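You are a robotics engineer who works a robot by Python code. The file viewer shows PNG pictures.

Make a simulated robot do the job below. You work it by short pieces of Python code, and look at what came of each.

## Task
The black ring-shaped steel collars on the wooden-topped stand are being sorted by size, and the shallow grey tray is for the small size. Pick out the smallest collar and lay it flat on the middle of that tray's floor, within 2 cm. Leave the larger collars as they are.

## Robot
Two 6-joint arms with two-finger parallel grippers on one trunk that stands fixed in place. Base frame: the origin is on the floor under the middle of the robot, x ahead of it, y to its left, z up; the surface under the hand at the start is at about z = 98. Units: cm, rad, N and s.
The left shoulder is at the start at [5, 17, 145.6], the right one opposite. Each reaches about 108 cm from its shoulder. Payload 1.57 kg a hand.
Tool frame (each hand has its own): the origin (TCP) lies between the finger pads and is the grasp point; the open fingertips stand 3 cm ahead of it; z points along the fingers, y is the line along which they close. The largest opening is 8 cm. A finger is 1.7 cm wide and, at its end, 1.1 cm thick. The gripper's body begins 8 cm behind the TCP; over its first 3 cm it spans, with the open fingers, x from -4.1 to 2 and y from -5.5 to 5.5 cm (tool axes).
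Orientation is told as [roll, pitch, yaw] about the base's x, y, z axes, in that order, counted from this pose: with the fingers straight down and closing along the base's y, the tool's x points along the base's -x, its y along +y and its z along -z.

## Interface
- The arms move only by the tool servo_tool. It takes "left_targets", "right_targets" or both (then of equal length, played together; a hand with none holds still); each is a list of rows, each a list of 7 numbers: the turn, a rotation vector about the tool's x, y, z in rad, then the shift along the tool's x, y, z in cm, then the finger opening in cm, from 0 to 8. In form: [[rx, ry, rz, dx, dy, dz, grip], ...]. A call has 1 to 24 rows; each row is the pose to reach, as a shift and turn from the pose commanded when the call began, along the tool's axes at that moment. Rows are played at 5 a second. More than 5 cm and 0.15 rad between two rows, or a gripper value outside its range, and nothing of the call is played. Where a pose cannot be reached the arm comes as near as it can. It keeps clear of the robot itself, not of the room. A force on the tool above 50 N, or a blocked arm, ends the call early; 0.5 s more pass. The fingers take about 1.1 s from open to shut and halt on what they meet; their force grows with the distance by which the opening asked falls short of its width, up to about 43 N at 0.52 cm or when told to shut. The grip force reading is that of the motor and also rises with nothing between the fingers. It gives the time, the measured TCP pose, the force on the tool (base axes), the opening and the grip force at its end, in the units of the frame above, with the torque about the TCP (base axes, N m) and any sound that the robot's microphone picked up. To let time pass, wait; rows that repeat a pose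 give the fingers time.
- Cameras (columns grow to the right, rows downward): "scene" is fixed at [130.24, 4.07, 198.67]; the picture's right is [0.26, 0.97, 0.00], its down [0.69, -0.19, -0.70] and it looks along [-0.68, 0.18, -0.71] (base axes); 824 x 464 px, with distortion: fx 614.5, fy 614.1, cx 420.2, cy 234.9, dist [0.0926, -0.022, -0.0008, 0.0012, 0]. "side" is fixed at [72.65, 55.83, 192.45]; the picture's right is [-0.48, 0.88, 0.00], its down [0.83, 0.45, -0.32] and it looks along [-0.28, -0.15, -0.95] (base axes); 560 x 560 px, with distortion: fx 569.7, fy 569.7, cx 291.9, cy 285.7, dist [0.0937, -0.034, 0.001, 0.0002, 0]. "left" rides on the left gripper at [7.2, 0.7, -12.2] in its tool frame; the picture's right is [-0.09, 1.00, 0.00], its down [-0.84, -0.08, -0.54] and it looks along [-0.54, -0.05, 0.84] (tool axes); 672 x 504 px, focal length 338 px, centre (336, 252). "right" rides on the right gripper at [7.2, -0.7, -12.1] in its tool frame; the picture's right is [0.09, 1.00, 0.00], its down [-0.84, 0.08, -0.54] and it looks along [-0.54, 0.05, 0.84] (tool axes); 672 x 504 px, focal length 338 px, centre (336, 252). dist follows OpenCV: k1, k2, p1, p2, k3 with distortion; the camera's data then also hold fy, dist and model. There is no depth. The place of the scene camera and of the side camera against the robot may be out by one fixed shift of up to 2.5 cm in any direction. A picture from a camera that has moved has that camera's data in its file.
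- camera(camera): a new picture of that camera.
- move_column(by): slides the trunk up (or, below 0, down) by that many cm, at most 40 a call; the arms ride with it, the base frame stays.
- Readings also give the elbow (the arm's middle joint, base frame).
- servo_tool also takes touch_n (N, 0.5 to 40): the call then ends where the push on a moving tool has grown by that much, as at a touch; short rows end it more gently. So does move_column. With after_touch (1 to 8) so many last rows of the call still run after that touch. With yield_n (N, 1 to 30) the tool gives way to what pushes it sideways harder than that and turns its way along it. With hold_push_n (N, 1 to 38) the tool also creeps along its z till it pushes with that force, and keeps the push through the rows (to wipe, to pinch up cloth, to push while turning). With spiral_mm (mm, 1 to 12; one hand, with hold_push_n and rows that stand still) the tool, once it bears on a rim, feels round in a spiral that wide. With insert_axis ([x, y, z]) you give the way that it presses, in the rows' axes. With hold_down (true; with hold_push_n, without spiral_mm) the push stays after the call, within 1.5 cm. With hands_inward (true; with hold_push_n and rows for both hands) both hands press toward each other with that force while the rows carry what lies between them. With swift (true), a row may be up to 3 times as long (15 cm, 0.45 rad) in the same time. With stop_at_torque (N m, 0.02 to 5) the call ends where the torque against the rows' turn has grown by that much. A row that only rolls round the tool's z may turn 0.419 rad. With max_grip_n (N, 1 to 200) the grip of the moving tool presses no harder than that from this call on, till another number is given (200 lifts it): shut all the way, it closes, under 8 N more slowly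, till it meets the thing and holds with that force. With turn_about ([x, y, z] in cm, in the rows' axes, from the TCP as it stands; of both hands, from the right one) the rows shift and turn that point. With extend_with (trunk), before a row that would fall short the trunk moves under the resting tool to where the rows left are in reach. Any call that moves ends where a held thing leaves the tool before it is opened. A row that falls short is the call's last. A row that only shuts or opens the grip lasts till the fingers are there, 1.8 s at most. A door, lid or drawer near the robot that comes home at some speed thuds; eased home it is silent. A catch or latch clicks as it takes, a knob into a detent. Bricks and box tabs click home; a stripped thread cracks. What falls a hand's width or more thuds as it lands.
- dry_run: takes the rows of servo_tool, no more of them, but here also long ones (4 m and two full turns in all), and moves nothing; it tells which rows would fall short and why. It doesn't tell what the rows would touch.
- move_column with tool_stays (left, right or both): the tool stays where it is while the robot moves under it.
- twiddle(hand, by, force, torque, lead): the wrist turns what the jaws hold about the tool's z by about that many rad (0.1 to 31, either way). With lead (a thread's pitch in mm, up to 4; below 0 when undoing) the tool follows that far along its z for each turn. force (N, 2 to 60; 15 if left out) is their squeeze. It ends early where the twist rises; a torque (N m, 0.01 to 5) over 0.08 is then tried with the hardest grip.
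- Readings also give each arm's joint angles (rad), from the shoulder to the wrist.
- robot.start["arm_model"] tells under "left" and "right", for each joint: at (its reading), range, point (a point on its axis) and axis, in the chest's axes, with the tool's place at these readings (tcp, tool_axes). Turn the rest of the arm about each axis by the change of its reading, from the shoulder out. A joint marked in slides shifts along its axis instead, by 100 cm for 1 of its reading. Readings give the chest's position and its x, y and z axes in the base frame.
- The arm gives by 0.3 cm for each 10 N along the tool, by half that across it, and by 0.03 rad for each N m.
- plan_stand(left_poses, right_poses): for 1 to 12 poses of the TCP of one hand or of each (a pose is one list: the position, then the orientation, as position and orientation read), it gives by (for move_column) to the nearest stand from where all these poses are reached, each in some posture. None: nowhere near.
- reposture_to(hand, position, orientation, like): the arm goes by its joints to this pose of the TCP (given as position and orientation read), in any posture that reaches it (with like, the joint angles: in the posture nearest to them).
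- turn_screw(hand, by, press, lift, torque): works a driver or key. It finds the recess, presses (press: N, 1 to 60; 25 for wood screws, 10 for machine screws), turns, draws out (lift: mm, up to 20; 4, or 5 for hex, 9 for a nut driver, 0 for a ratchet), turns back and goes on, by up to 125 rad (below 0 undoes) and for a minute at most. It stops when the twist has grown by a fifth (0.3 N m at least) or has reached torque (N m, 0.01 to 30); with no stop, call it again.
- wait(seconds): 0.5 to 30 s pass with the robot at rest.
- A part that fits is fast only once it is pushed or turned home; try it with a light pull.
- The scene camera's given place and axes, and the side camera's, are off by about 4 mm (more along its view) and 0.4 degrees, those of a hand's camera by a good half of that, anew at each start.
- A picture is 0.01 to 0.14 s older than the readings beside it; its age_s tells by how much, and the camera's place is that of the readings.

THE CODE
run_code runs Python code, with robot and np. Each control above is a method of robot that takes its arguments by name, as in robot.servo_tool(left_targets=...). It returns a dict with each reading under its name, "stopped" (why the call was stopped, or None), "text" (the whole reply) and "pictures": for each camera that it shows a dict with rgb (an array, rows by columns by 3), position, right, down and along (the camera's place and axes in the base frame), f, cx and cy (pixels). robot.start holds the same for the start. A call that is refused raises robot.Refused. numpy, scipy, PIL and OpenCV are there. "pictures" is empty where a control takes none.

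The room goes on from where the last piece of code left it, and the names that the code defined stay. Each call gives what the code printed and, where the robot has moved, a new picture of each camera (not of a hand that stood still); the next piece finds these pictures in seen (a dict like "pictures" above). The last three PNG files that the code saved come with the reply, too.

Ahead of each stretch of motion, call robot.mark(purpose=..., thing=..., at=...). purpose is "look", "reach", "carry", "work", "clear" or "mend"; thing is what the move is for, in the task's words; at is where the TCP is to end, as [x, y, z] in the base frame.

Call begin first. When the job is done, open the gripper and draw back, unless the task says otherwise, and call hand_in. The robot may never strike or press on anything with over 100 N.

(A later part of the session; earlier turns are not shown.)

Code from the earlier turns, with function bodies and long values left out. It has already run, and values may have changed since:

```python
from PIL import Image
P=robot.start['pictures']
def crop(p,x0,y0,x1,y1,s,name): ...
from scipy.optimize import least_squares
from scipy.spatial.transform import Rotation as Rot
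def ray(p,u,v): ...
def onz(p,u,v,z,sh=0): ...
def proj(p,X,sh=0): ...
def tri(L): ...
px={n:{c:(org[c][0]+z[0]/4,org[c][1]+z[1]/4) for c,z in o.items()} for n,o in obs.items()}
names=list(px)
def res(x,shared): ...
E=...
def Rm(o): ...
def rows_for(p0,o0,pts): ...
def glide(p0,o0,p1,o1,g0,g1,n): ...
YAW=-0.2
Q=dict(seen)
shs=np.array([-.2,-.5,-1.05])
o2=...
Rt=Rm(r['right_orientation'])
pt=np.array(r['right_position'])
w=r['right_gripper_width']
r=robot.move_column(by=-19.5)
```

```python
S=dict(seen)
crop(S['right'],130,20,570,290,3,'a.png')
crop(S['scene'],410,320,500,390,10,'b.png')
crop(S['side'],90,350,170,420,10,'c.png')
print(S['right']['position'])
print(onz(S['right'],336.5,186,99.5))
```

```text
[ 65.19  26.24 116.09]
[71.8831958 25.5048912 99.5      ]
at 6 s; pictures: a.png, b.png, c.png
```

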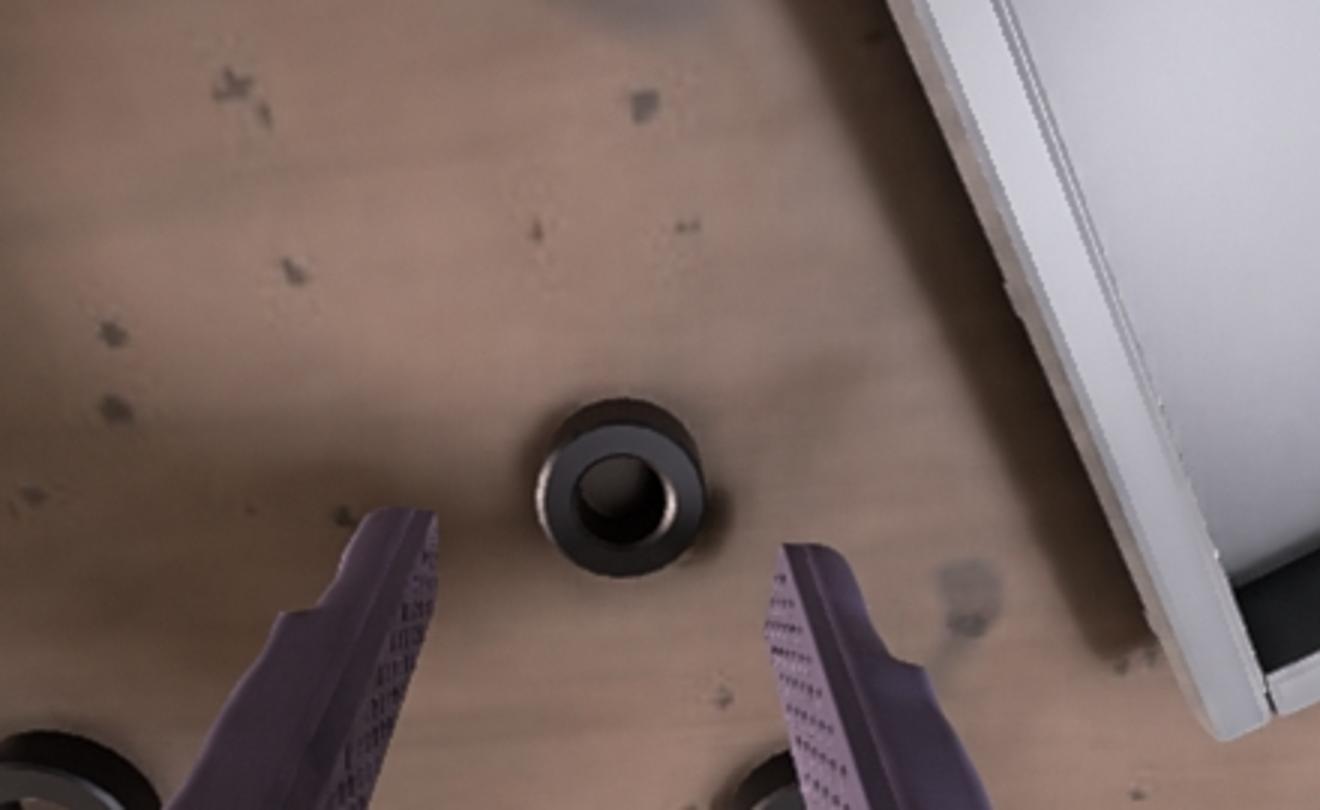

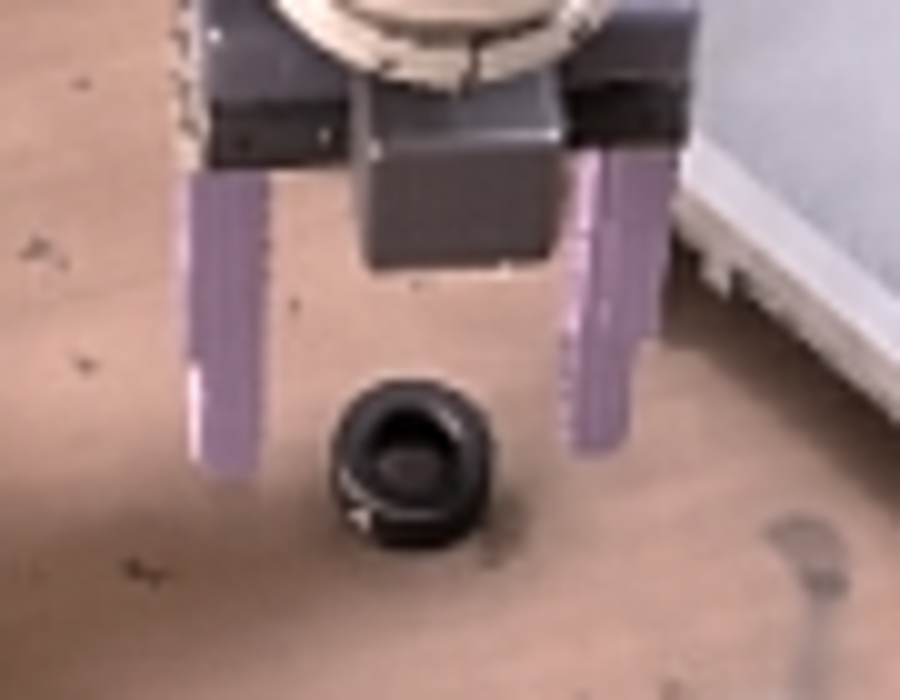

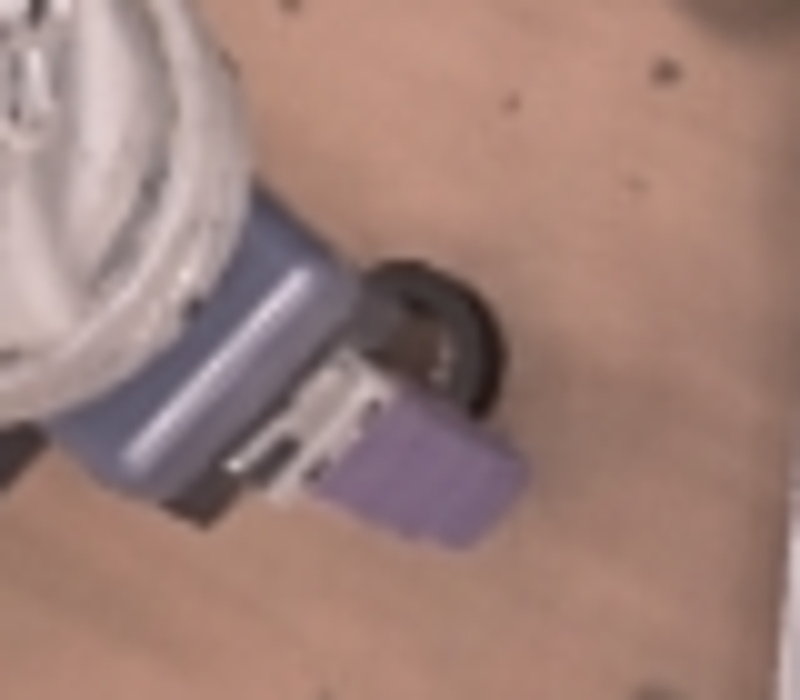

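```python
o3={'small':(622,501),'spot1':(112,334),'spot2':(115,409),'spot3':(33,496),'spot4':(643,104),'spot5':(966,621),'spot6':(1136,795),'tB':(1222,742)}
for n,z in o3.items(): px[n]['r3']=(130+z[0]/3,20+z[1]/3)
cams={'scene':P['scene'],'side':P['side'],'right':P['right'],'r2':Q['right'],'r3':S['right']}
def adj(p,d):
    R=np.array([p['right'],p['down'],p['along']]); q=dict(p)
    q['position']=p['position']+R.T@d[:3]
    R2=Rot.from_rotvec(d[3:]).as_matrix().T@R
    q['right'],q['down'],q['along']=R2
    return q
Rt=Rm(r['right_orientation']);pt=np.array(r['right_position']);w=5.47
def getc(x):
    C={'scene':adj(cams['scene'],x[0:6]),'side':adj(cams['side'],x[6:12])}
    for k,c in enumerate(('right','r2','r3')):
        C[c]=adj(cams[c],x[12:18])
        if k<2: C[c]['position']=C[c]['position']+x[18+3*k:21+3*k]
    return C
def res2(x):
    C=getc(x); rr=[]
    for i,n in enumerate(names):
        X=x[25+3*i:28+3*i]
        for c,uv in px[n].items(): rr+=list((proj(C[c],X)[0]-uv)/(0.5 if n[0]!='t' else 1.0))
        if n.startswith('spot'): rr.append((X[2]-x[24])/0.02)
    for sy,uv in ((-1,(274.8,190.5)),(1,(391,201.3))):
        rr+=list((proj(C['r3'],pt+Rt@np.array([.85,sy*w/2,3]))[0]-uv)/2)
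    for sy,uv in ((-1,(432.8,367.7)),(1,(469.8,365.6))):
        rr+=list((proj(C['scene'],pt+Rt@np.array([-.8,sy*(w/2+.52),3]))[0]-uv)/0.7)
    rr+=list((proj(C['side'],pt+Rt@np.array([0,(w/2+1.05),2.95]))[0]-(140.2,401))/1.)
    rr+=list(x[:3]/1.5)+list(x[3:6]/.006)+list(x[6:9]/1.5)+list(x[9:12]/.006)+list(x[12:15]/.2)+list(x[15:18]/.004)+list(x[18:24]/.1)
    return rr
s=least_squares(res2,np.concatenate([np.zeros(24),[98]]+[E[n] for n in names]))
print(s.cost,s.x[:25].round(3)); C=getc(s.x); HC=s.x[12:18]
E2={n:s.x[25+3*i:28+3*i] for i,n in enumerate(names)}
for n in E2: print(n,E2[n].round(2))
print('in tool',Rt.T@(E2['small']-pt))
print('tray',np.mean([E2[k] for k in ('tA','tB','tC','tD')],0))
```

```text
17.067237958853557 [ 1.5900e-01  9.5100e-01  1.4790e+00 -4.0000e-03 -1.0000e-03  1.0000e-03
 -2.9200e-01 -4.3400e-01  1.4420e+00 -1.0000e-03  1.0000e-03  4.0000e-03
  2.4300e-01 -5.0000e-03 -9.6000e-02  4.0000e-03 -2.0000e-03 -6.0000e-03
 -6.2000e-02 -2.7000e-02 -6.6000e-02  1.1700e-01 -9.0000e-03  3.6000e-02
  9.8048e+01]
small [71.93 25.74 99.33]
c2 [80.43 29.48 99.36]
c3 [78.46 12.51 99.24]
c4 [85.44 20.51 99.21]
spot1 [68.52 17.17 98.05]
spot2 [69.79 16.73 98.04]
spot3 [71.24 14.58 98.05]
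spot4 [66.01 26.64 98.04]
spot5 [75.67 32.38 98.06]
spot6 [80.59 36.56 98.05]
spot7 [72.32 20.43 98.05]
tA [ 62.04  28.12 100.26]
tB [ 76.95  36.22 101.04]
tC [ 65.97  57.33 100.88]
tD [ 51.07  49.52 101.1 ]
fD [52.61 48.96 99.  ]
cap [ 56.05  24.97 119.54]
in tool [0.6161674  0.2099382  4.73853824]
tray [ 64.00902937  42.79711861 100.82152347]
at 6 s; pictures: none, as the robot has not moved
```

```python
robot.mark(purpose='reach',thing='smallest collar',at=[71.95,25.74,101.28])
r=robot.servo_tool(right_targets=[[0,0,0,0.3,0.1,0,5.5],[0,0,0,0.6,0.2,0,5.5]])
print(r['right_position'],r['stopped'])
r=robot.move_column(by=101.28-r['right_position'][2],touch_n=4)
print(r['text'])
```

```text
[71.9, 25.81, 103.95] None
t: 9.1
left_position: [21.94, 63.19, 101.14]
left_orientation: [-0.001, 0.0, 0.0]
left_force: [0.7, 0.1, -0.6]
left_wrist_torque: [-0.01, 0.0, 0.02]
left_gripper_width: 7.98
left_grasp_force: 0.0
left_joint angles: [1.218, 0.0, 0.054, 0.037, 0.0, -1.571, -1.218]
left_elbow: [18.31, 53.84, 123.34]
right_position: [71.95, 25.89, 101.26]
right_orientation: [-0.002, -0.004, -0.199]
right_force: [0.3, 0.2, -0.2]
right_wrist_torque: [0.0, 0.0, -0.03]
right_gripper_width: 5.43
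right_grasp_force: 0.1
right_joint angles: [-0.569, 0.0, 0.185, 0.208, -0.003, -1.569, 0.768]
right_elbow: [63.55, 20.42, 123.18]
trunk travel left (down, up): [-73.9, 23.1]
chest position: [0.07, 0.23, 123.31]
chest axes: [[1.0, 0.0, -0.0001], [0.0, 1.0, -0.0012], [0.0001, 0.0012, 1.0]]
at 9 s; pictures: scene, right, left, side
```

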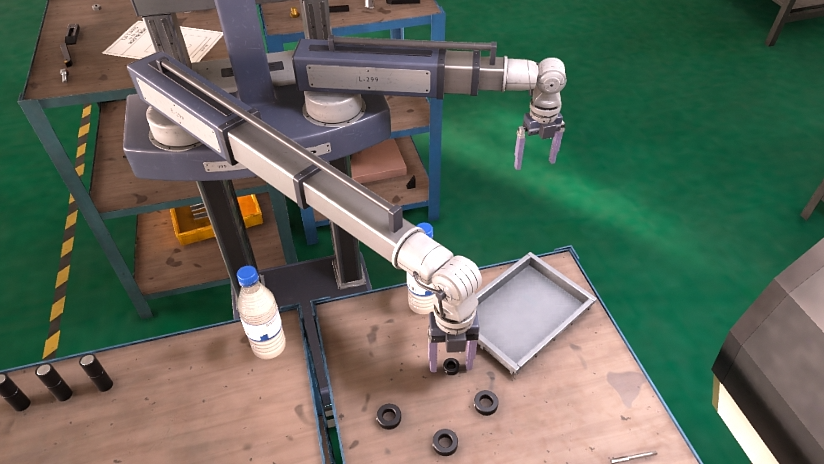

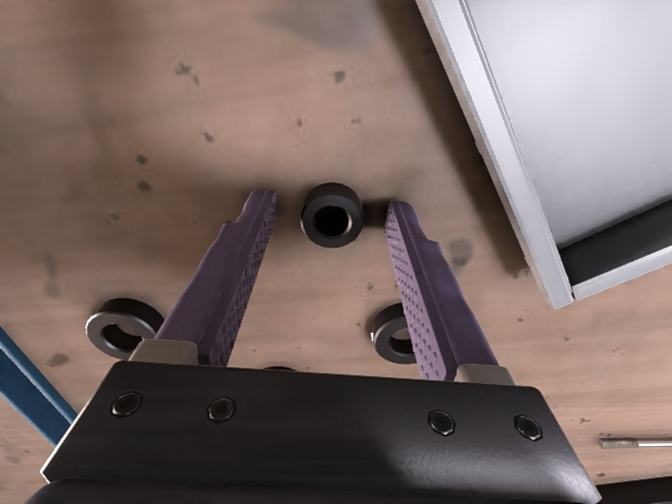

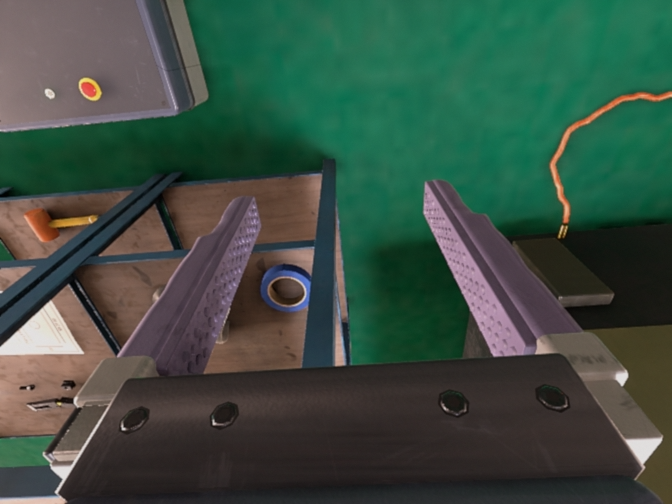

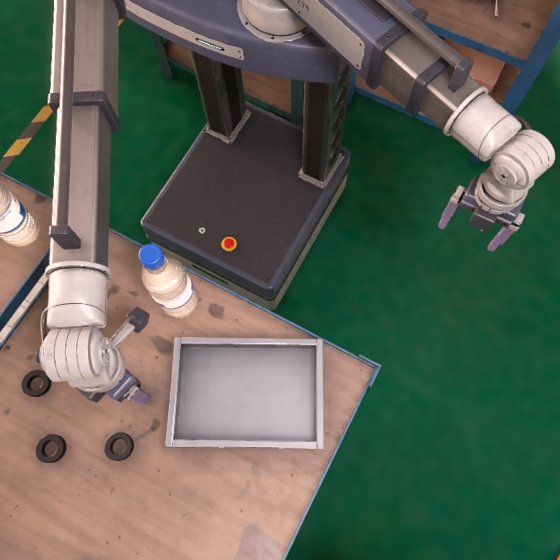

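```python
r=robot.servo_tool(right_targets=[[0,0,0,0,0,0,0]],max_grip_n=20)
print(r['right_gripper_width'],r['right_grasp_force'],r['right_force'],r['right_position'],r['stopped'])
zg=r['right_position'][2]
if 2.3<r['right_gripper_width']<3.2 and r['right_grasp_force']>8:
    robot.mark(purpose='carry',thing='smallest collar',at=[64.0,42.8,101.8])
    r=robot.move_column(by=7.5)
    print(r['text'])
```

```text
2.92 21.0 [-0.8, 0.5, 0.6] [71.97, 25.92, 101.27] None
t: 12.8
left_position: [21.93, 63.22, 108.57]
left_orientation: [-0.001, 0.0, 0.0]
left_force: [0.5, 1.0, 0.6]
left_wrist_torque: [-0.01, -0.02, 0.01]
left_gripper_width: 7.98
left_grasp_force: 0.1
left_joint angles: [1.218, 0.0, 0.054, 0.037, 0.0, -1.571, -1.218]
left_elbow: [18.41, 53.6, 130.55]
right_position: [71.94, 25.83, 108.47]
right_orientation: [-0.006, 0.001, -0.2]
right_force: [0.1, 0.3, 0.8]
right_wrist_torque: [0.01, -0.01, 0.03]
right_gripper_width: 1.62
right_grasp_force: 0.0
right_joint angles: [-0.569, 0.0, 0.185, 0.209, -0.002, -1.574, 0.766]
right_elbow: [63.27, 20.26, 130.7]
trunk travel left (down, up): [-81.1, 15.9]
chest position: [0.08, 0.09, 130.56]
chest axes: [[1.0, 0.0, -0.0001], [0.0, 1.0, -0.0013], [0.0001, 0.0013, 1.0]]
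stopped: the held thing left the tool; the commanded pose is now the measured one
at 13 s; pictures: scene, right, left, side
```

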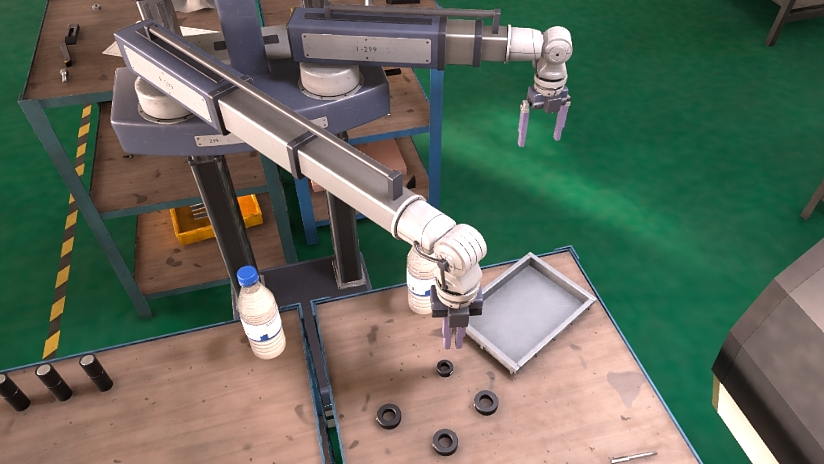

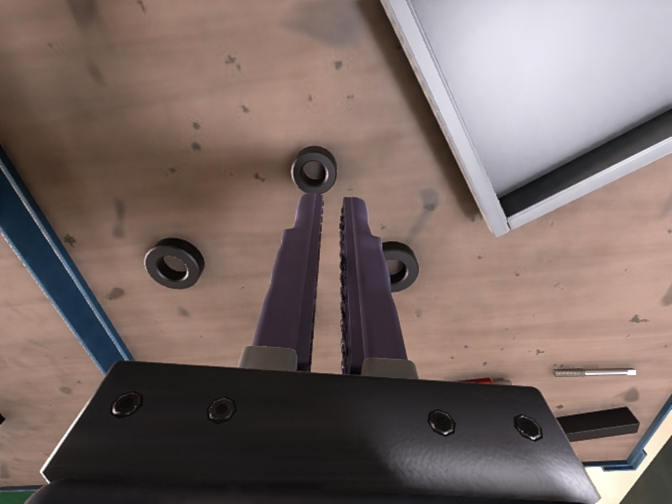

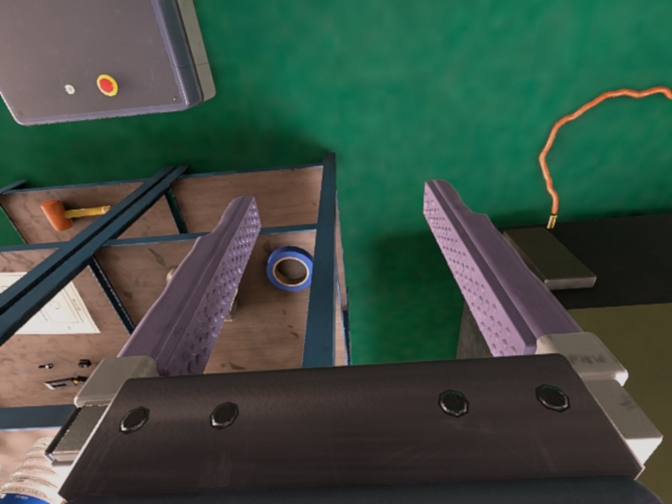

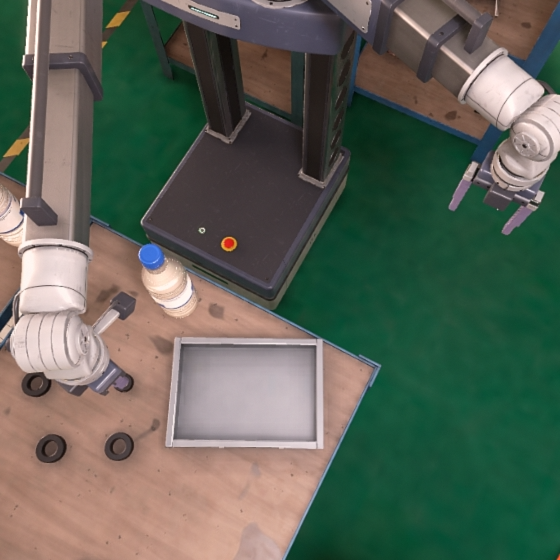

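```python
T=dict(seen)
rc=robot.camera(camera='right'); print(rc['text'])
T2=rc['pictures']['right']
crop(T2,250,120,410,280,6,'a.png')
crop(T['scene'],410,320,500,390,10,'b.png')
Ta=adj(T2,HC)
print(onz(Ta,314,172,99.33))
for n,uv in {'spot1':(196,125.5),'spot2':(197,146),'spot4':(338,65),'spot5':(429,206)}.items(): print(n,onz(Ta,*uv,98.05),E2[n])
```

```text
taken
[71.88575192 24.47342744 99.33      ]
spot1 [68.5004836  17.16174293 98.05      ] [68.51884948 17.17473347 98.04764211]
spot2 [69.77942366 16.80418697 98.05      ] [69.79441519 16.73206828 98.04387301]
spot4 [66.02190066 26.62586288 98.05      ] [66.01495391 26.64204632 98.04471119]
spot5 [75.68046055 32.3460887  98.05      ] [75.66861631 32.38091943 98.05518478]
at 13 s; pictures: a.png, b.png
```

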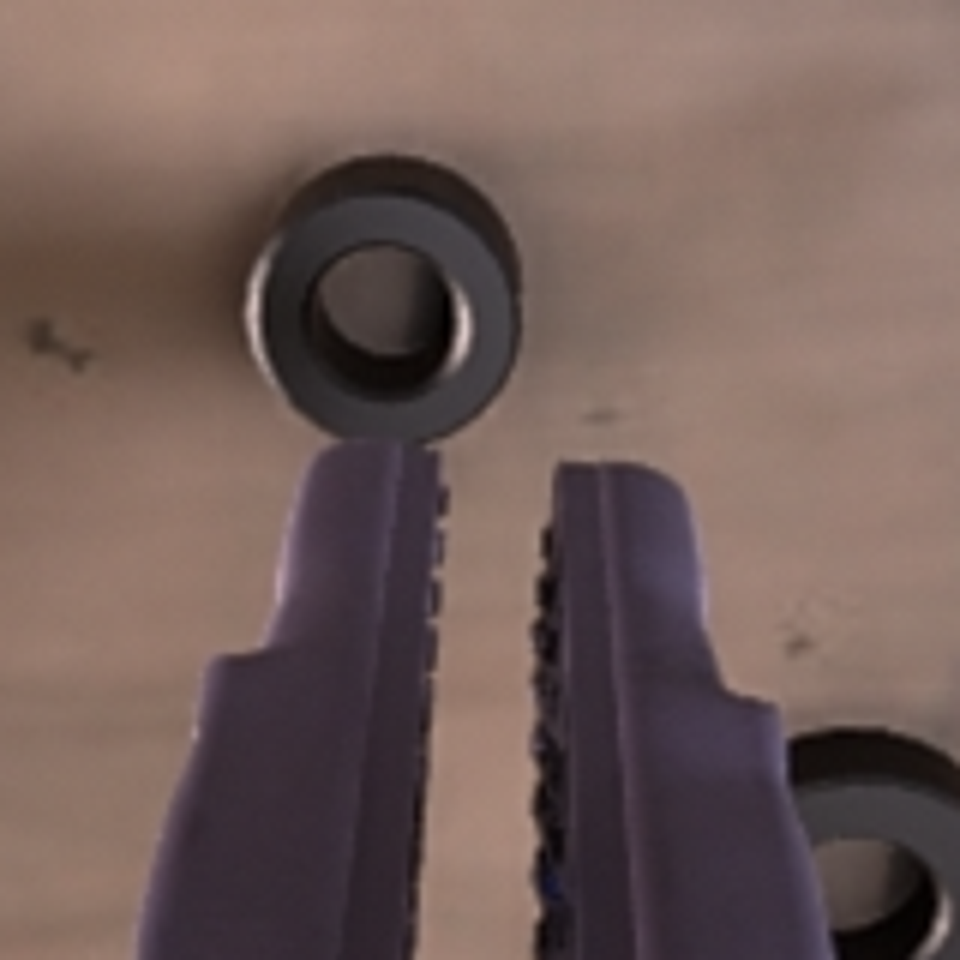

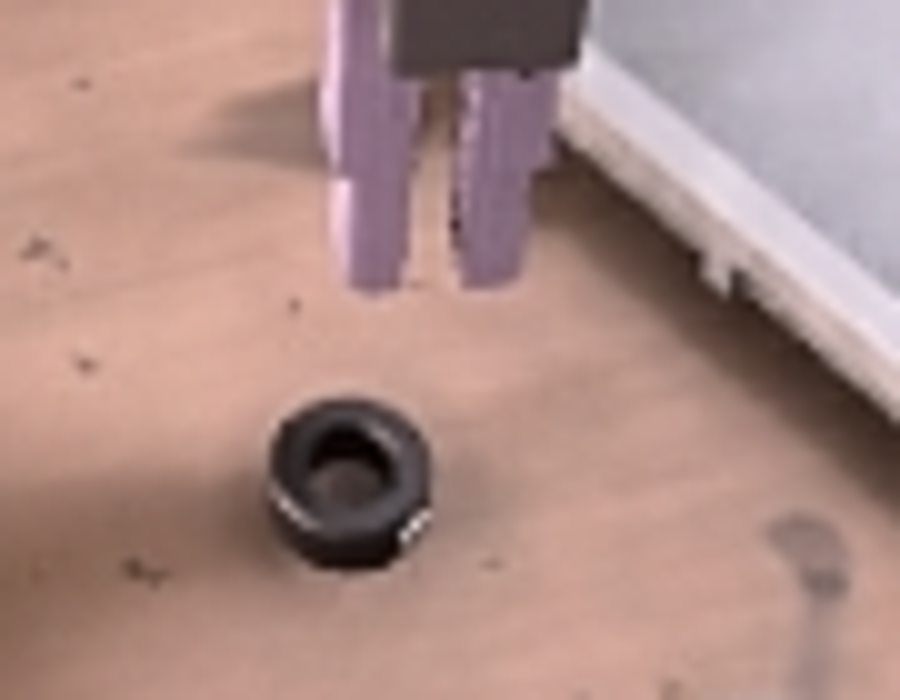

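```python
pts=np.array([onz(Ta,250+a/6,120+b/6,99.33) for a,b in [(385,192),(383,447),(250,320),(518,322)]]); c=pts.mean(0); print(pts,c)
robot.mark(purpose='mend',thing='smallest collar',at=[float(c[0]),float(c[1]),101.15])
d=Rm([0,0,YAW]).T@np.array([c[0]-r['right_position'][0],c[1]-r['right_position'][1]-0.05,0])
r=robot.servo_tool(right_targets=[[0,0,0,float(d[0]*s_),float(d[1]*s_),0,5.5] for s_ in (0.3,0.75,1)])
print(r['right_position'],r['right_orientation'],r['right_gripper_width'],r['stopped'])
if r['right_gripper_width']>5:
    r=robot.move_column(by=101.15-r['right_position'][2],touch_n=4)
    print(r['text'])
```

```text
[[70.59455748 24.6624085  99.33      ]
 [73.44337576 24.24687969 99.33      ]
 [71.83085034 23.00316229 99.33      ]
 [72.14118579 25.9146693  99.33      ]] [72.00249234 24.45677994 99.33      ]
[71.86, 24.26, 108.67] [-0.004, -0.001, -0.2] 5.55 None
t: 20.4
left_position: [21.99, 63.21, 101.02]
left_orientation: [-0.001, 0.0, 0.0]
left_force: [0.0, 0.0, -0.2]
left_wrist_torque: [0.02, -0.01, -0.03]
left_gripper_width: 7.98
left_grasp_force: 0.1
left_joint angles: [1.216, 0.0, 0.054, 0.037, 0.0, -1.573, -1.216]
left_elbow: [18.85, 53.92, 122.87]
right_position: [71.99, 24.3, 101.0]
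right_orientation: [0.001, 0.0, -0.198]
right_force: [0.5, 0.5, 2.4]
right_wrist_torque: [0.06, 0.0, 0.01]
right_gripper_width: 5.55
right_grasp_force: 0.1
right_joint angles: [-0.552, 0.0, 0.182, 0.204, 0.0, -1.571, 0.75]
right_elbow: [63.41, 19.0, 123.17]
trunk travel left (down, up): [-73.6, 23.4]
chest position: [-0.05, 0.14, 122.97]
chest axes: [[1.0, 0.0, 0.0001], [0.0, 1.0, -0.0011], [-0.0001, 0.0011, 1.0]]
stopped: the force on the tool changed by as much as was asked; the commanded pose is now the measured one
at 20 s; pictures: scene, right, left, side
```

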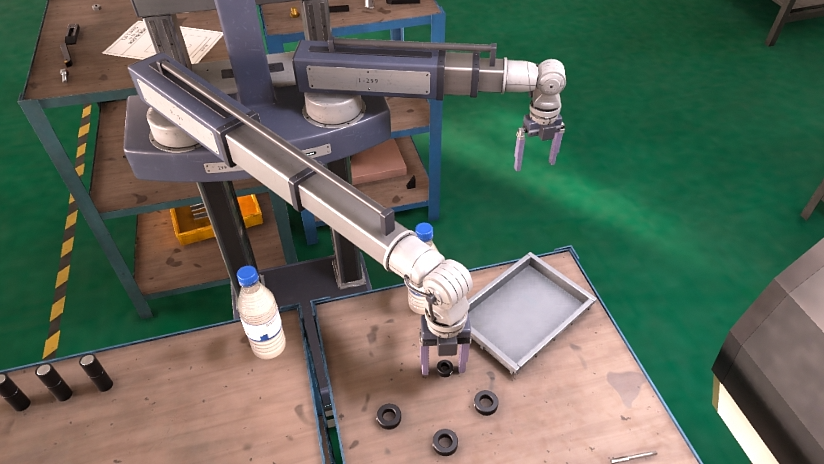

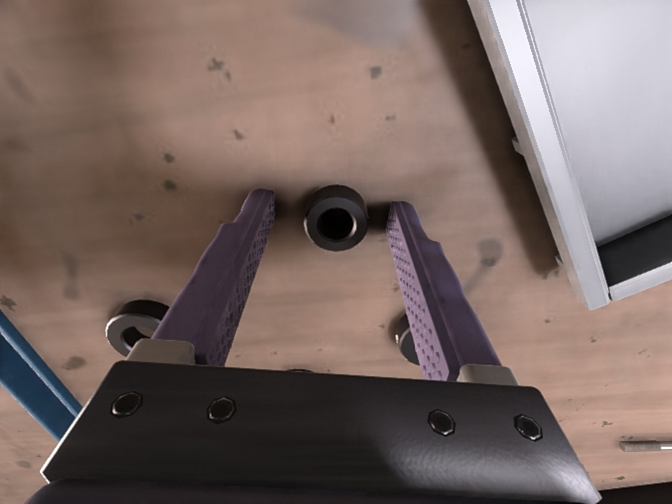

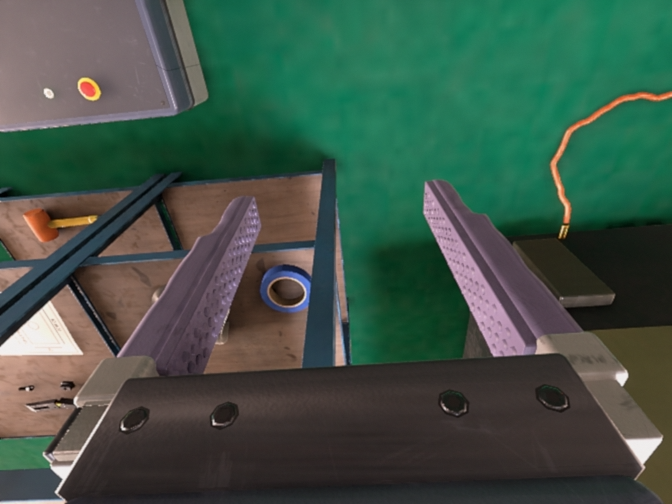

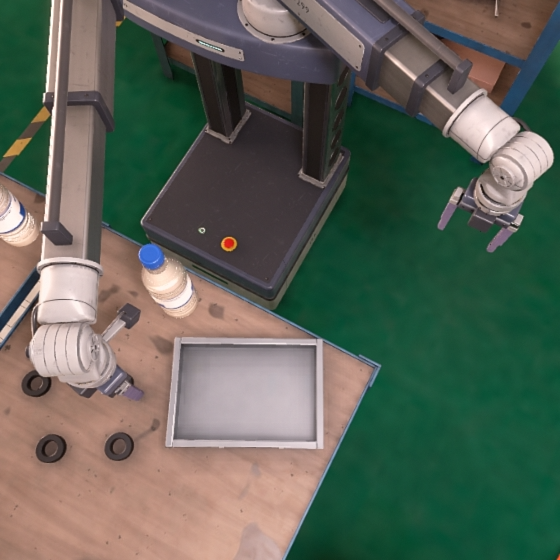

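```python
r=robot.servo_tool(right_targets=[[0,0,0,0,0,0,0]],max_grip_n=38)
print(r['right_gripper_width'],r['right_grasp_force'],r['right_force'],r['right_position'],r['stopped'])
zg=r['right_position'][2]
U=robot.camera(camera='right')['pictures']['right']; crop(U,250,140,410,300,6,'a.png')
```

```text
2.85 36.9 [0.2, -0.5, -0.8] [71.97, 24.31, 101.0] None
at 22 s; pictures: scene, right, side, a.png
```

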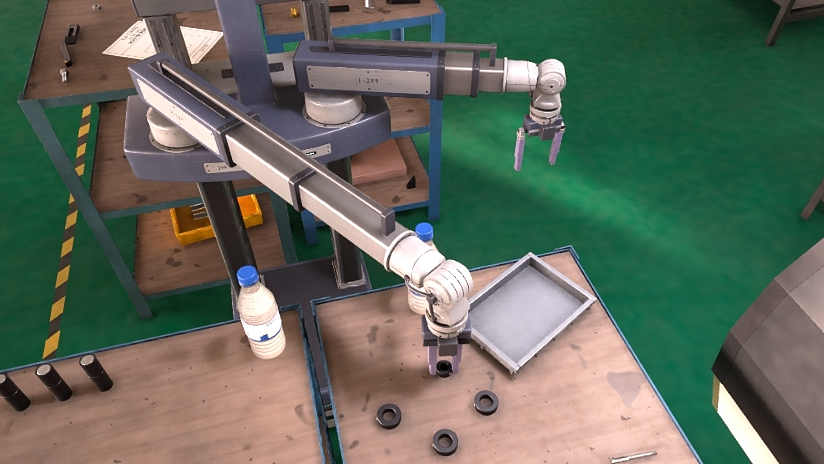

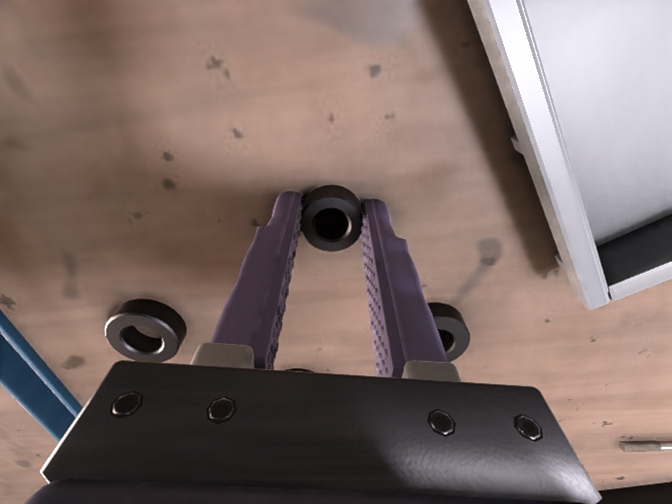

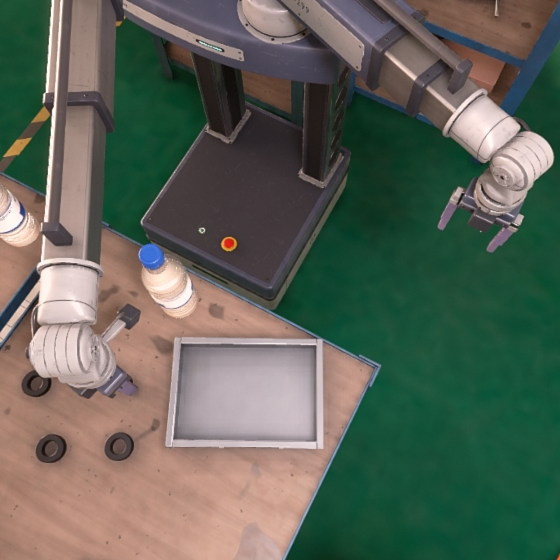

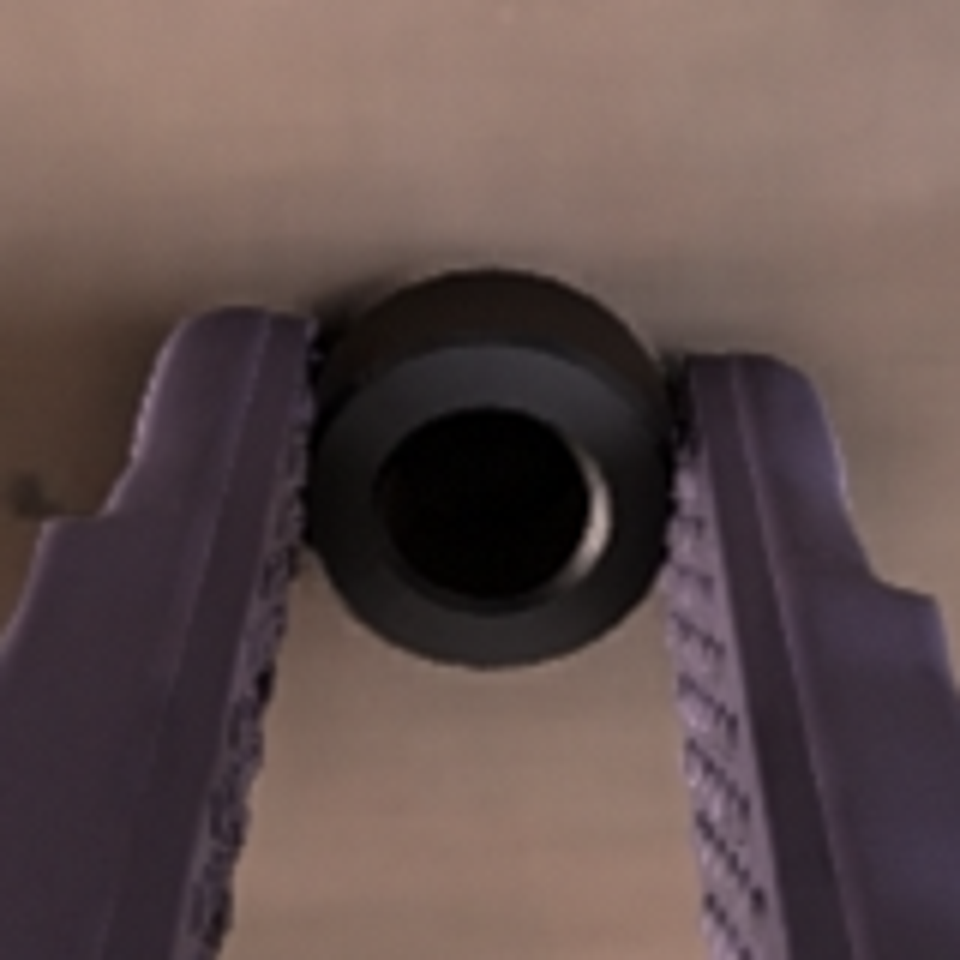

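```python
robot.mark(purpose='carry',thing='smallest collar',at=[64.0,42.8,101.5])
r=robot.move_column(by=6.0)
print(r['text'])
```

```text
t: 23.1
left_position: [21.95, 63.27, 106.87]
left_orientation: [-0.001, 0.0, 0.0]
left_force: [0.2, -0.2, -0.4]
left_wrist_torque: [0.01, -0.01, -0.02]
left_gripper_width: 7.98
left_grasp_force: 0.0
left_joint angles: [1.218, 0.0, 0.054, 0.037, 0.0, -1.573, -1.218]
left_elbow: [18.34, 53.94, 129.12]
right_position: [71.95, 24.34, 106.95]
right_orientation: [-0.001, 0.0, -0.198]
right_force: [0.3, 0.4, -0.8]
right_wrist_torque: [0.02, 0.01, 0.01]
right_gripper_width: 2.85
right_grasp_force: 37.2
right_joint angles: [-0.552, 0.0, 0.182, 0.204, 0.0, -1.571, 0.752]
right_elbow: [63.21, 19.04, 129.22]
trunk travel left (down, up): [-79.6, 17.4]
chest position: [-0.06, 0.18, 128.99]
chest axes: [[1.0, 0.0, -0.0002], [0.0, 1.0, -0.0013], [0.0002, 0.0013, 1.0]]
at 23 s; pictures: scene, right, left, side
```

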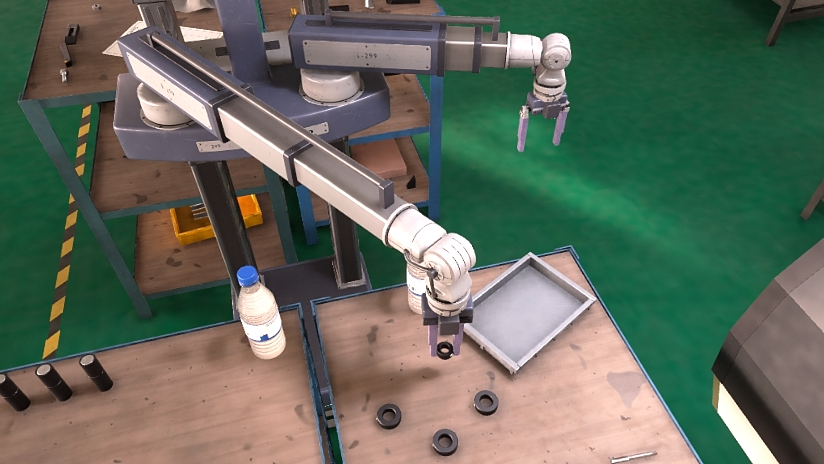

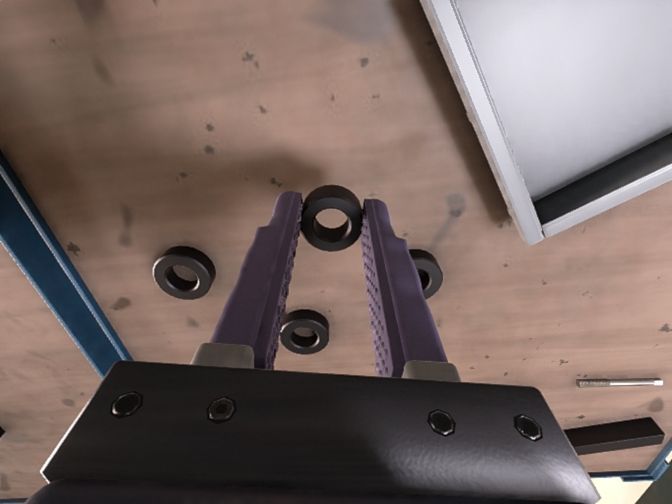

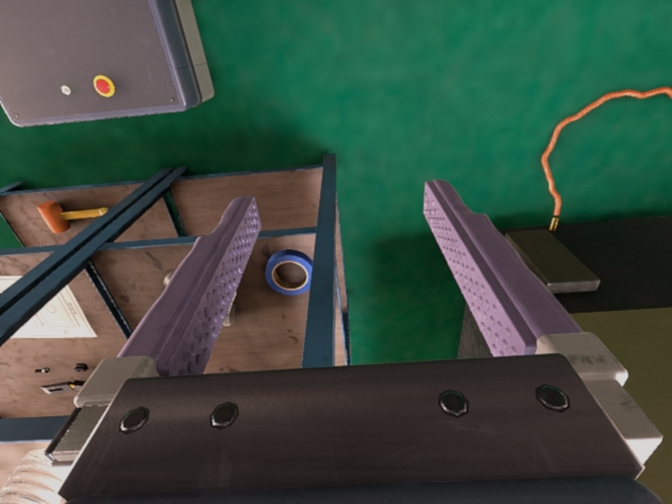

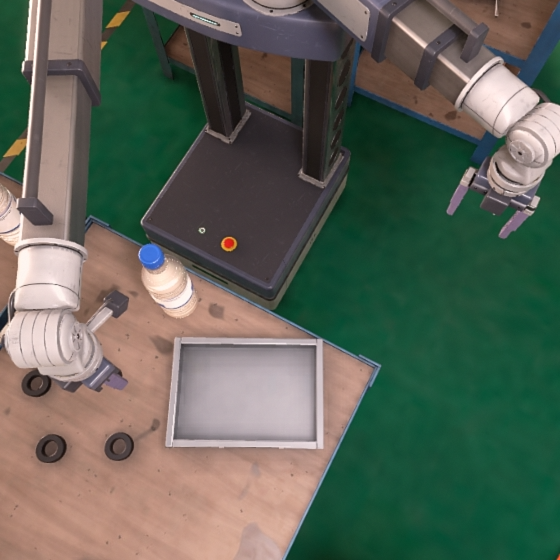

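```python
cs=np.array([onz(C['side'],*px[k]['side'],101.0) for k in ('tA','tB','tC','tD')]); print(cs.mean(0))
cs2=np.array([onz(C['scene'],*px[k]['scene'],101.0) for k in ('tA','tB','tC','tD')]); print(cs2.mean(0))
tc=(cs.mean(0)+cs2.mean(0))/2
pc=np.array(r['right_position'])
r=robot.servo_tool(right_targets=glide(pc,[0,0,YAW],[tc[0],tc[1],pc[2]],[0,0,YAW],0,0,11))
print(r['text'])
```

```text
[ 64.02740805  42.84247336 101.        ]
[ 64.07814133  42.77473398 101.        ]
t: 25.5
left_position: [21.93, 63.24, 106.86]
left_orientation: [-0.001, 0.0, 0.0]
left_force: [0.3, -1.0, -0.8]
left_wrist_torque: [-0.03, -0.01, 0.02]
left_gripper_width: 7.98
left_grasp_force: 0.1
left_joint angles: [1.218, 0.0, 0.054, 0.037, 0.0, -1.571, -1.218]
left_elbow: [18.38, 53.72, 129.01]
right_position: [63.93, 42.9, 106.97]
right_orientation: [-0.001, 0.0, -0.198]
right_force: [0.1, 0.2, 0.5]
right_wrist_torque: [-0.01, -0.01, 0.02]
right_gripper_width: 2.85
right_grasp_force: 37.2
right_joint angles: [-0.792, 0.0, 0.209, 0.23, 0.0, -1.571, 0.991]
right_elbow: [56.85, 35.35, 129.03]
right joints allow a turn about the tool's z of: [1.92, -3.84]
trunk travel left (down, up): [-79.6, 17.4]
chest position: [-0.09, 0.21, 128.99]
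chest axes: [[1.0, 0.0, 0.0], [0.0, 1.0, -0.0016], [0.0, 0.0016, 1.0]]
at 26 s; pictures: scene, right, side
```

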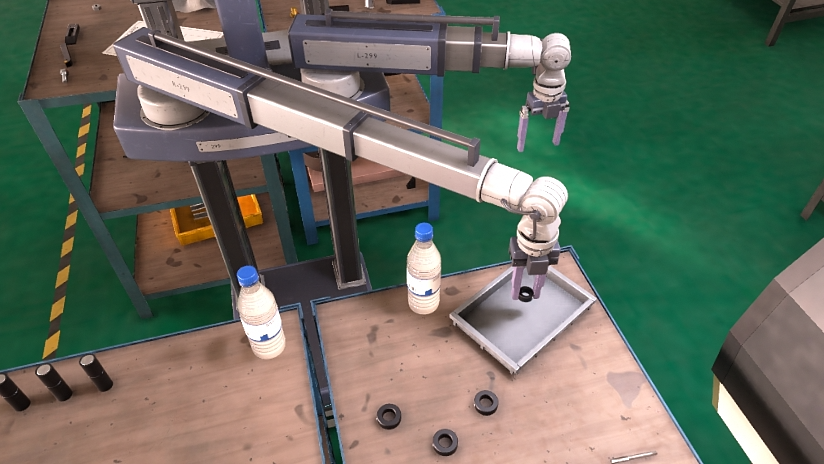

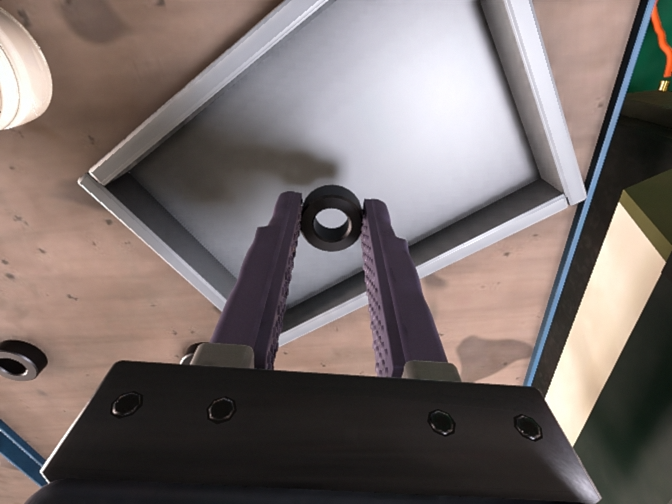

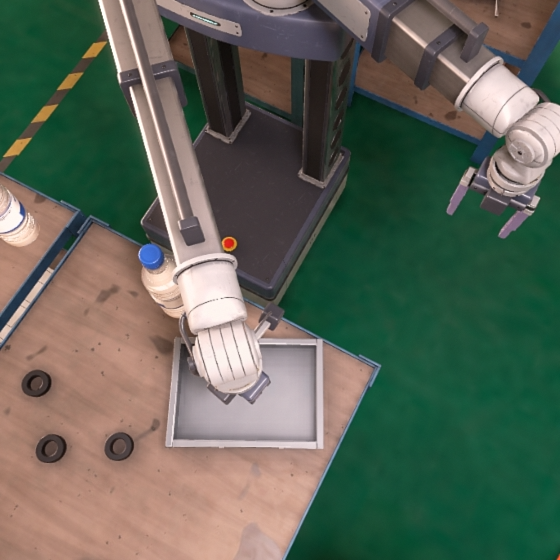

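```python
V=adj(seen['right'],HC)
m=(onz(V,78,181,101)+onz(V,585,201,101))/2; print(m)
if np.linalg.norm(m[:2]-np.array(r['right_position'][:2]))<0.8:
    r=robot.move_column(by=-5.8,touch_n=3)
    print(r['text'])
```

```text
[ 64.22893258  42.819904   101.        ]
t: 29.7
left_position: [22.01, 63.18, 101.31]
left_orientation: [-0.001, 0.0, 0.0]
left_force: [-0.4, -0.3, 0.8]
left_wrist_torque: [0.01, 0.0, 0.01]
left_gripper_width: 7.98
left_grasp_force: 0.1
left_joint angles: [1.218, 0.0, 0.054, 0.037, 0.0, -1.571, -1.218]
left_elbow: [18.32, 53.8, 123.4]
right_position: [63.99, 42.89, 101.39]
right_orientation: [0.001, 0.0, -0.198]
right_force: [0.4, 0.5, 0.3]
right_wrist_torque: [-0.02, 0.01, 0.0]
right_gripper_width: 2.85
right_grasp_force: 37.4
right_joint angles: [-0.792, 0.0, 0.209, 0.23, 0.0, -1.569, 0.991]
right_elbow: [56.75, 35.38, 123.42]
trunk travel left (down, up): [-74.0, 23.0]
chest position: [-0.08, 0.2, 123.48]
chest axes: [[1.0, 0.0, 0.0], [0.0, 1.0, -0.0015], [0.0, 0.0015, 1.0]]
stopped: the force on the tool changed by as much as was asked; the commanded pose is now the measured one
at 30 s; pictures: scene, right, left, side
```

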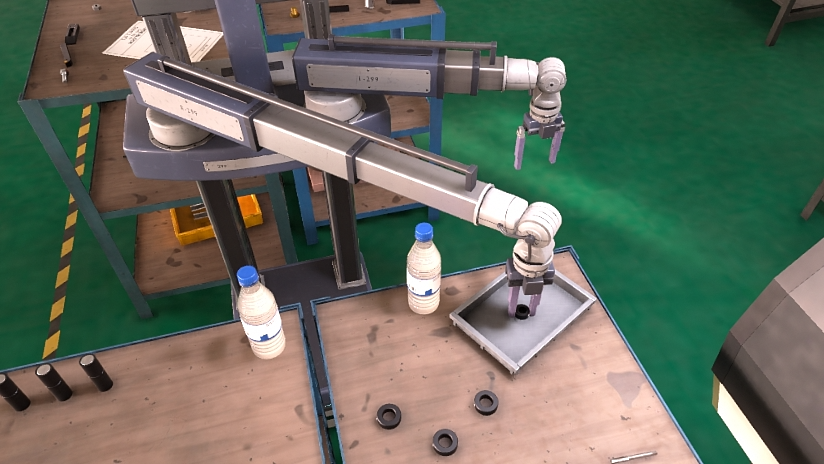

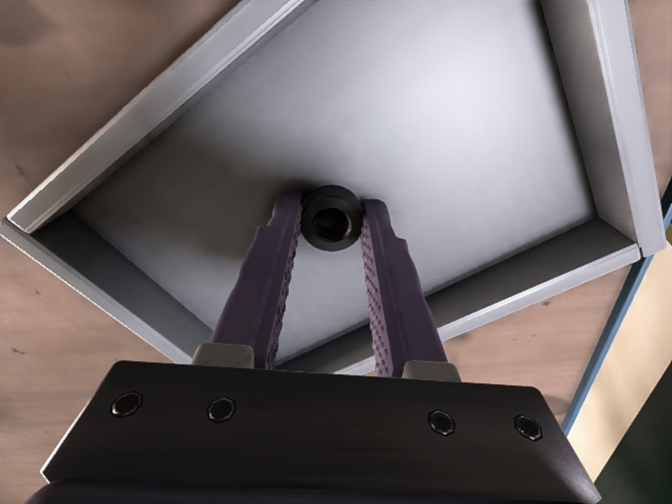

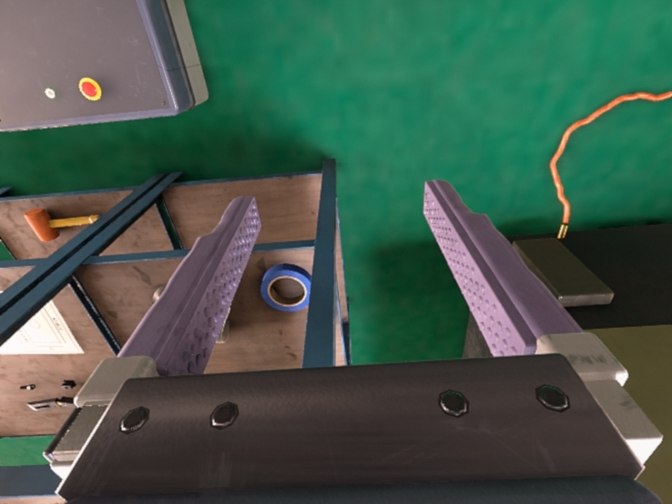

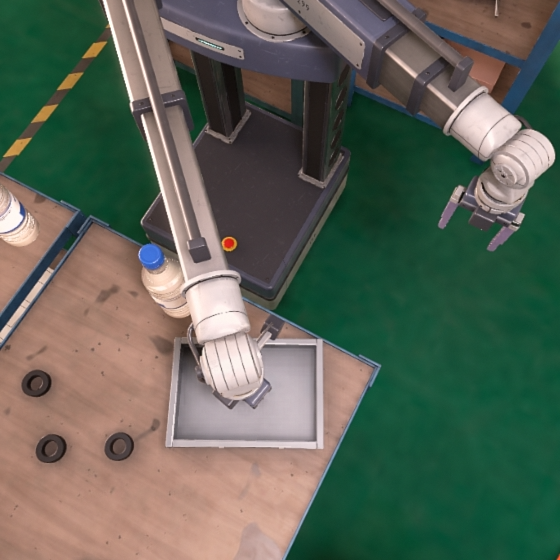

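```python
robot.mark(purpose='clear',thing='smallest collar',at=[64.0,42.9,119.4])
r=robot.servo_tool(right_targets=[[0,0,0,0,0,0,7]])
print(r['right_gripper_width'],r['right_force'],r['stopped'])
if r['right_gripper_width']>5:
    r=robot.move_column(by=18)
    print(r['text'])
```

```text
7.07 [-0.5, -0.7, 0.4] None
t: 33.4
left_position: [21.93, 63.2, 119.28]
left_orientation: [-0.001, 0.0, 0.0]
left_force: [-0.2, -0.1, -0.4]
left_wrist_torque: [0.03, 0.02, -0.03]
left_gripper_width: 7.98
left_grasp_force: 0.1
left_joint angles: [1.216, 0.0, 0.054, 0.037, 0.0, -1.571, -1.216]
left_elbow: [18.44, 53.83, 141.76]
right_position: [64.06, 42.8, 119.43]
right_orientation: [-0.001, -0.002, -0.199]
right_force: [0.5, -0.2, -0.1]
right_wrist_torque: [-0.03, -0.02, -0.01]
right_gripper_width: 7.07
right_grasp_force: 0.1
right_joint angles: [-0.791, 0.0, 0.209, 0.23, -0.002, -1.571, 0.991]
right_elbow: [57.29, 35.8, 141.33]
trunk travel left (down, up): [-92.0, 5.0]
chest position: [0.05, 0.18, 141.46]
chest axes: [[1.0, 0.0, -0.0001], [0.0, 1.0, -0.0016], [0.0001, 0.0016, 1.0]]
at 33 s; pictures: scene, right, left, side
```

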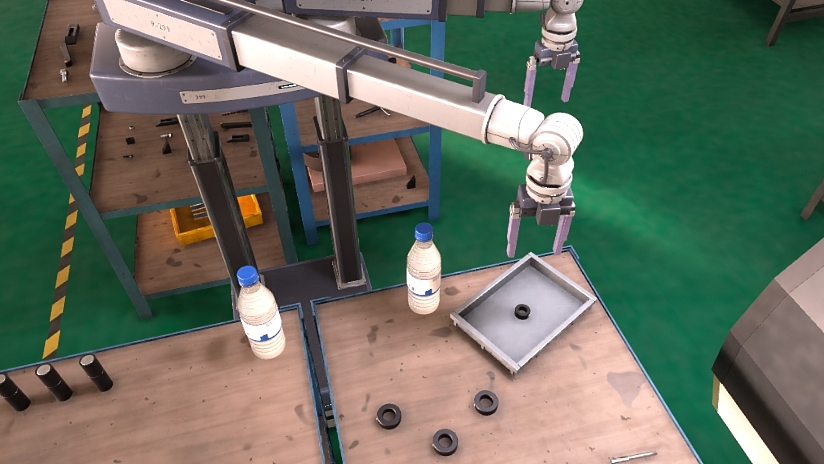

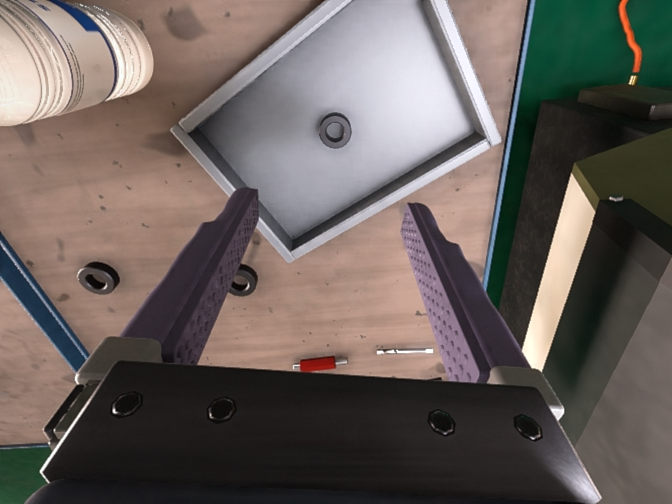

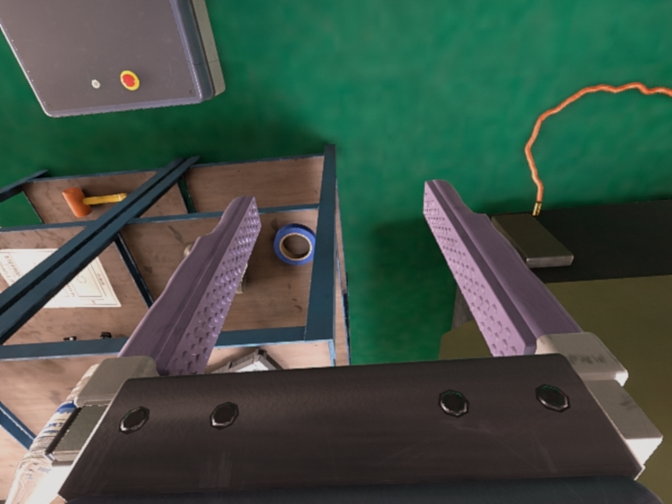

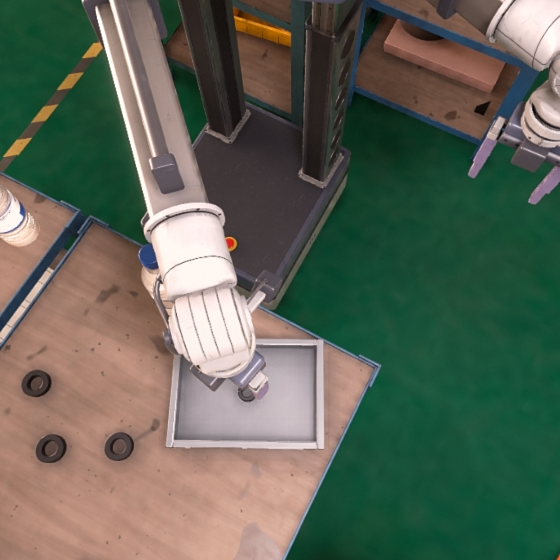

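```python
V=adj(seen['right'],HC)
m=(onz(V,171,130,101)+onz(V,500,142,101))/2; c=onz(V,335.5,131.5,99.7); print(m,c,np.linalg.norm((m-c)[:2]))
print(onz(C['scene'],522,310.5,99.7))
a=Image.fromarray(np.hstack([P['scene']['rgb'][210:464,360:620],seen['scene']['rgb'][210:464,360:620]])); a.resize((a.width*3,a.height*3),Image.BICUBIC).save('a.png')
```

```text
[ 64.04130525  43.0292039  101.        ] [63.94465064 42.93950254 99.7       ] 0.1318652632740727
[64.00060869 42.6740635  99.7       ]
at 33 s; pictures: a.png
```

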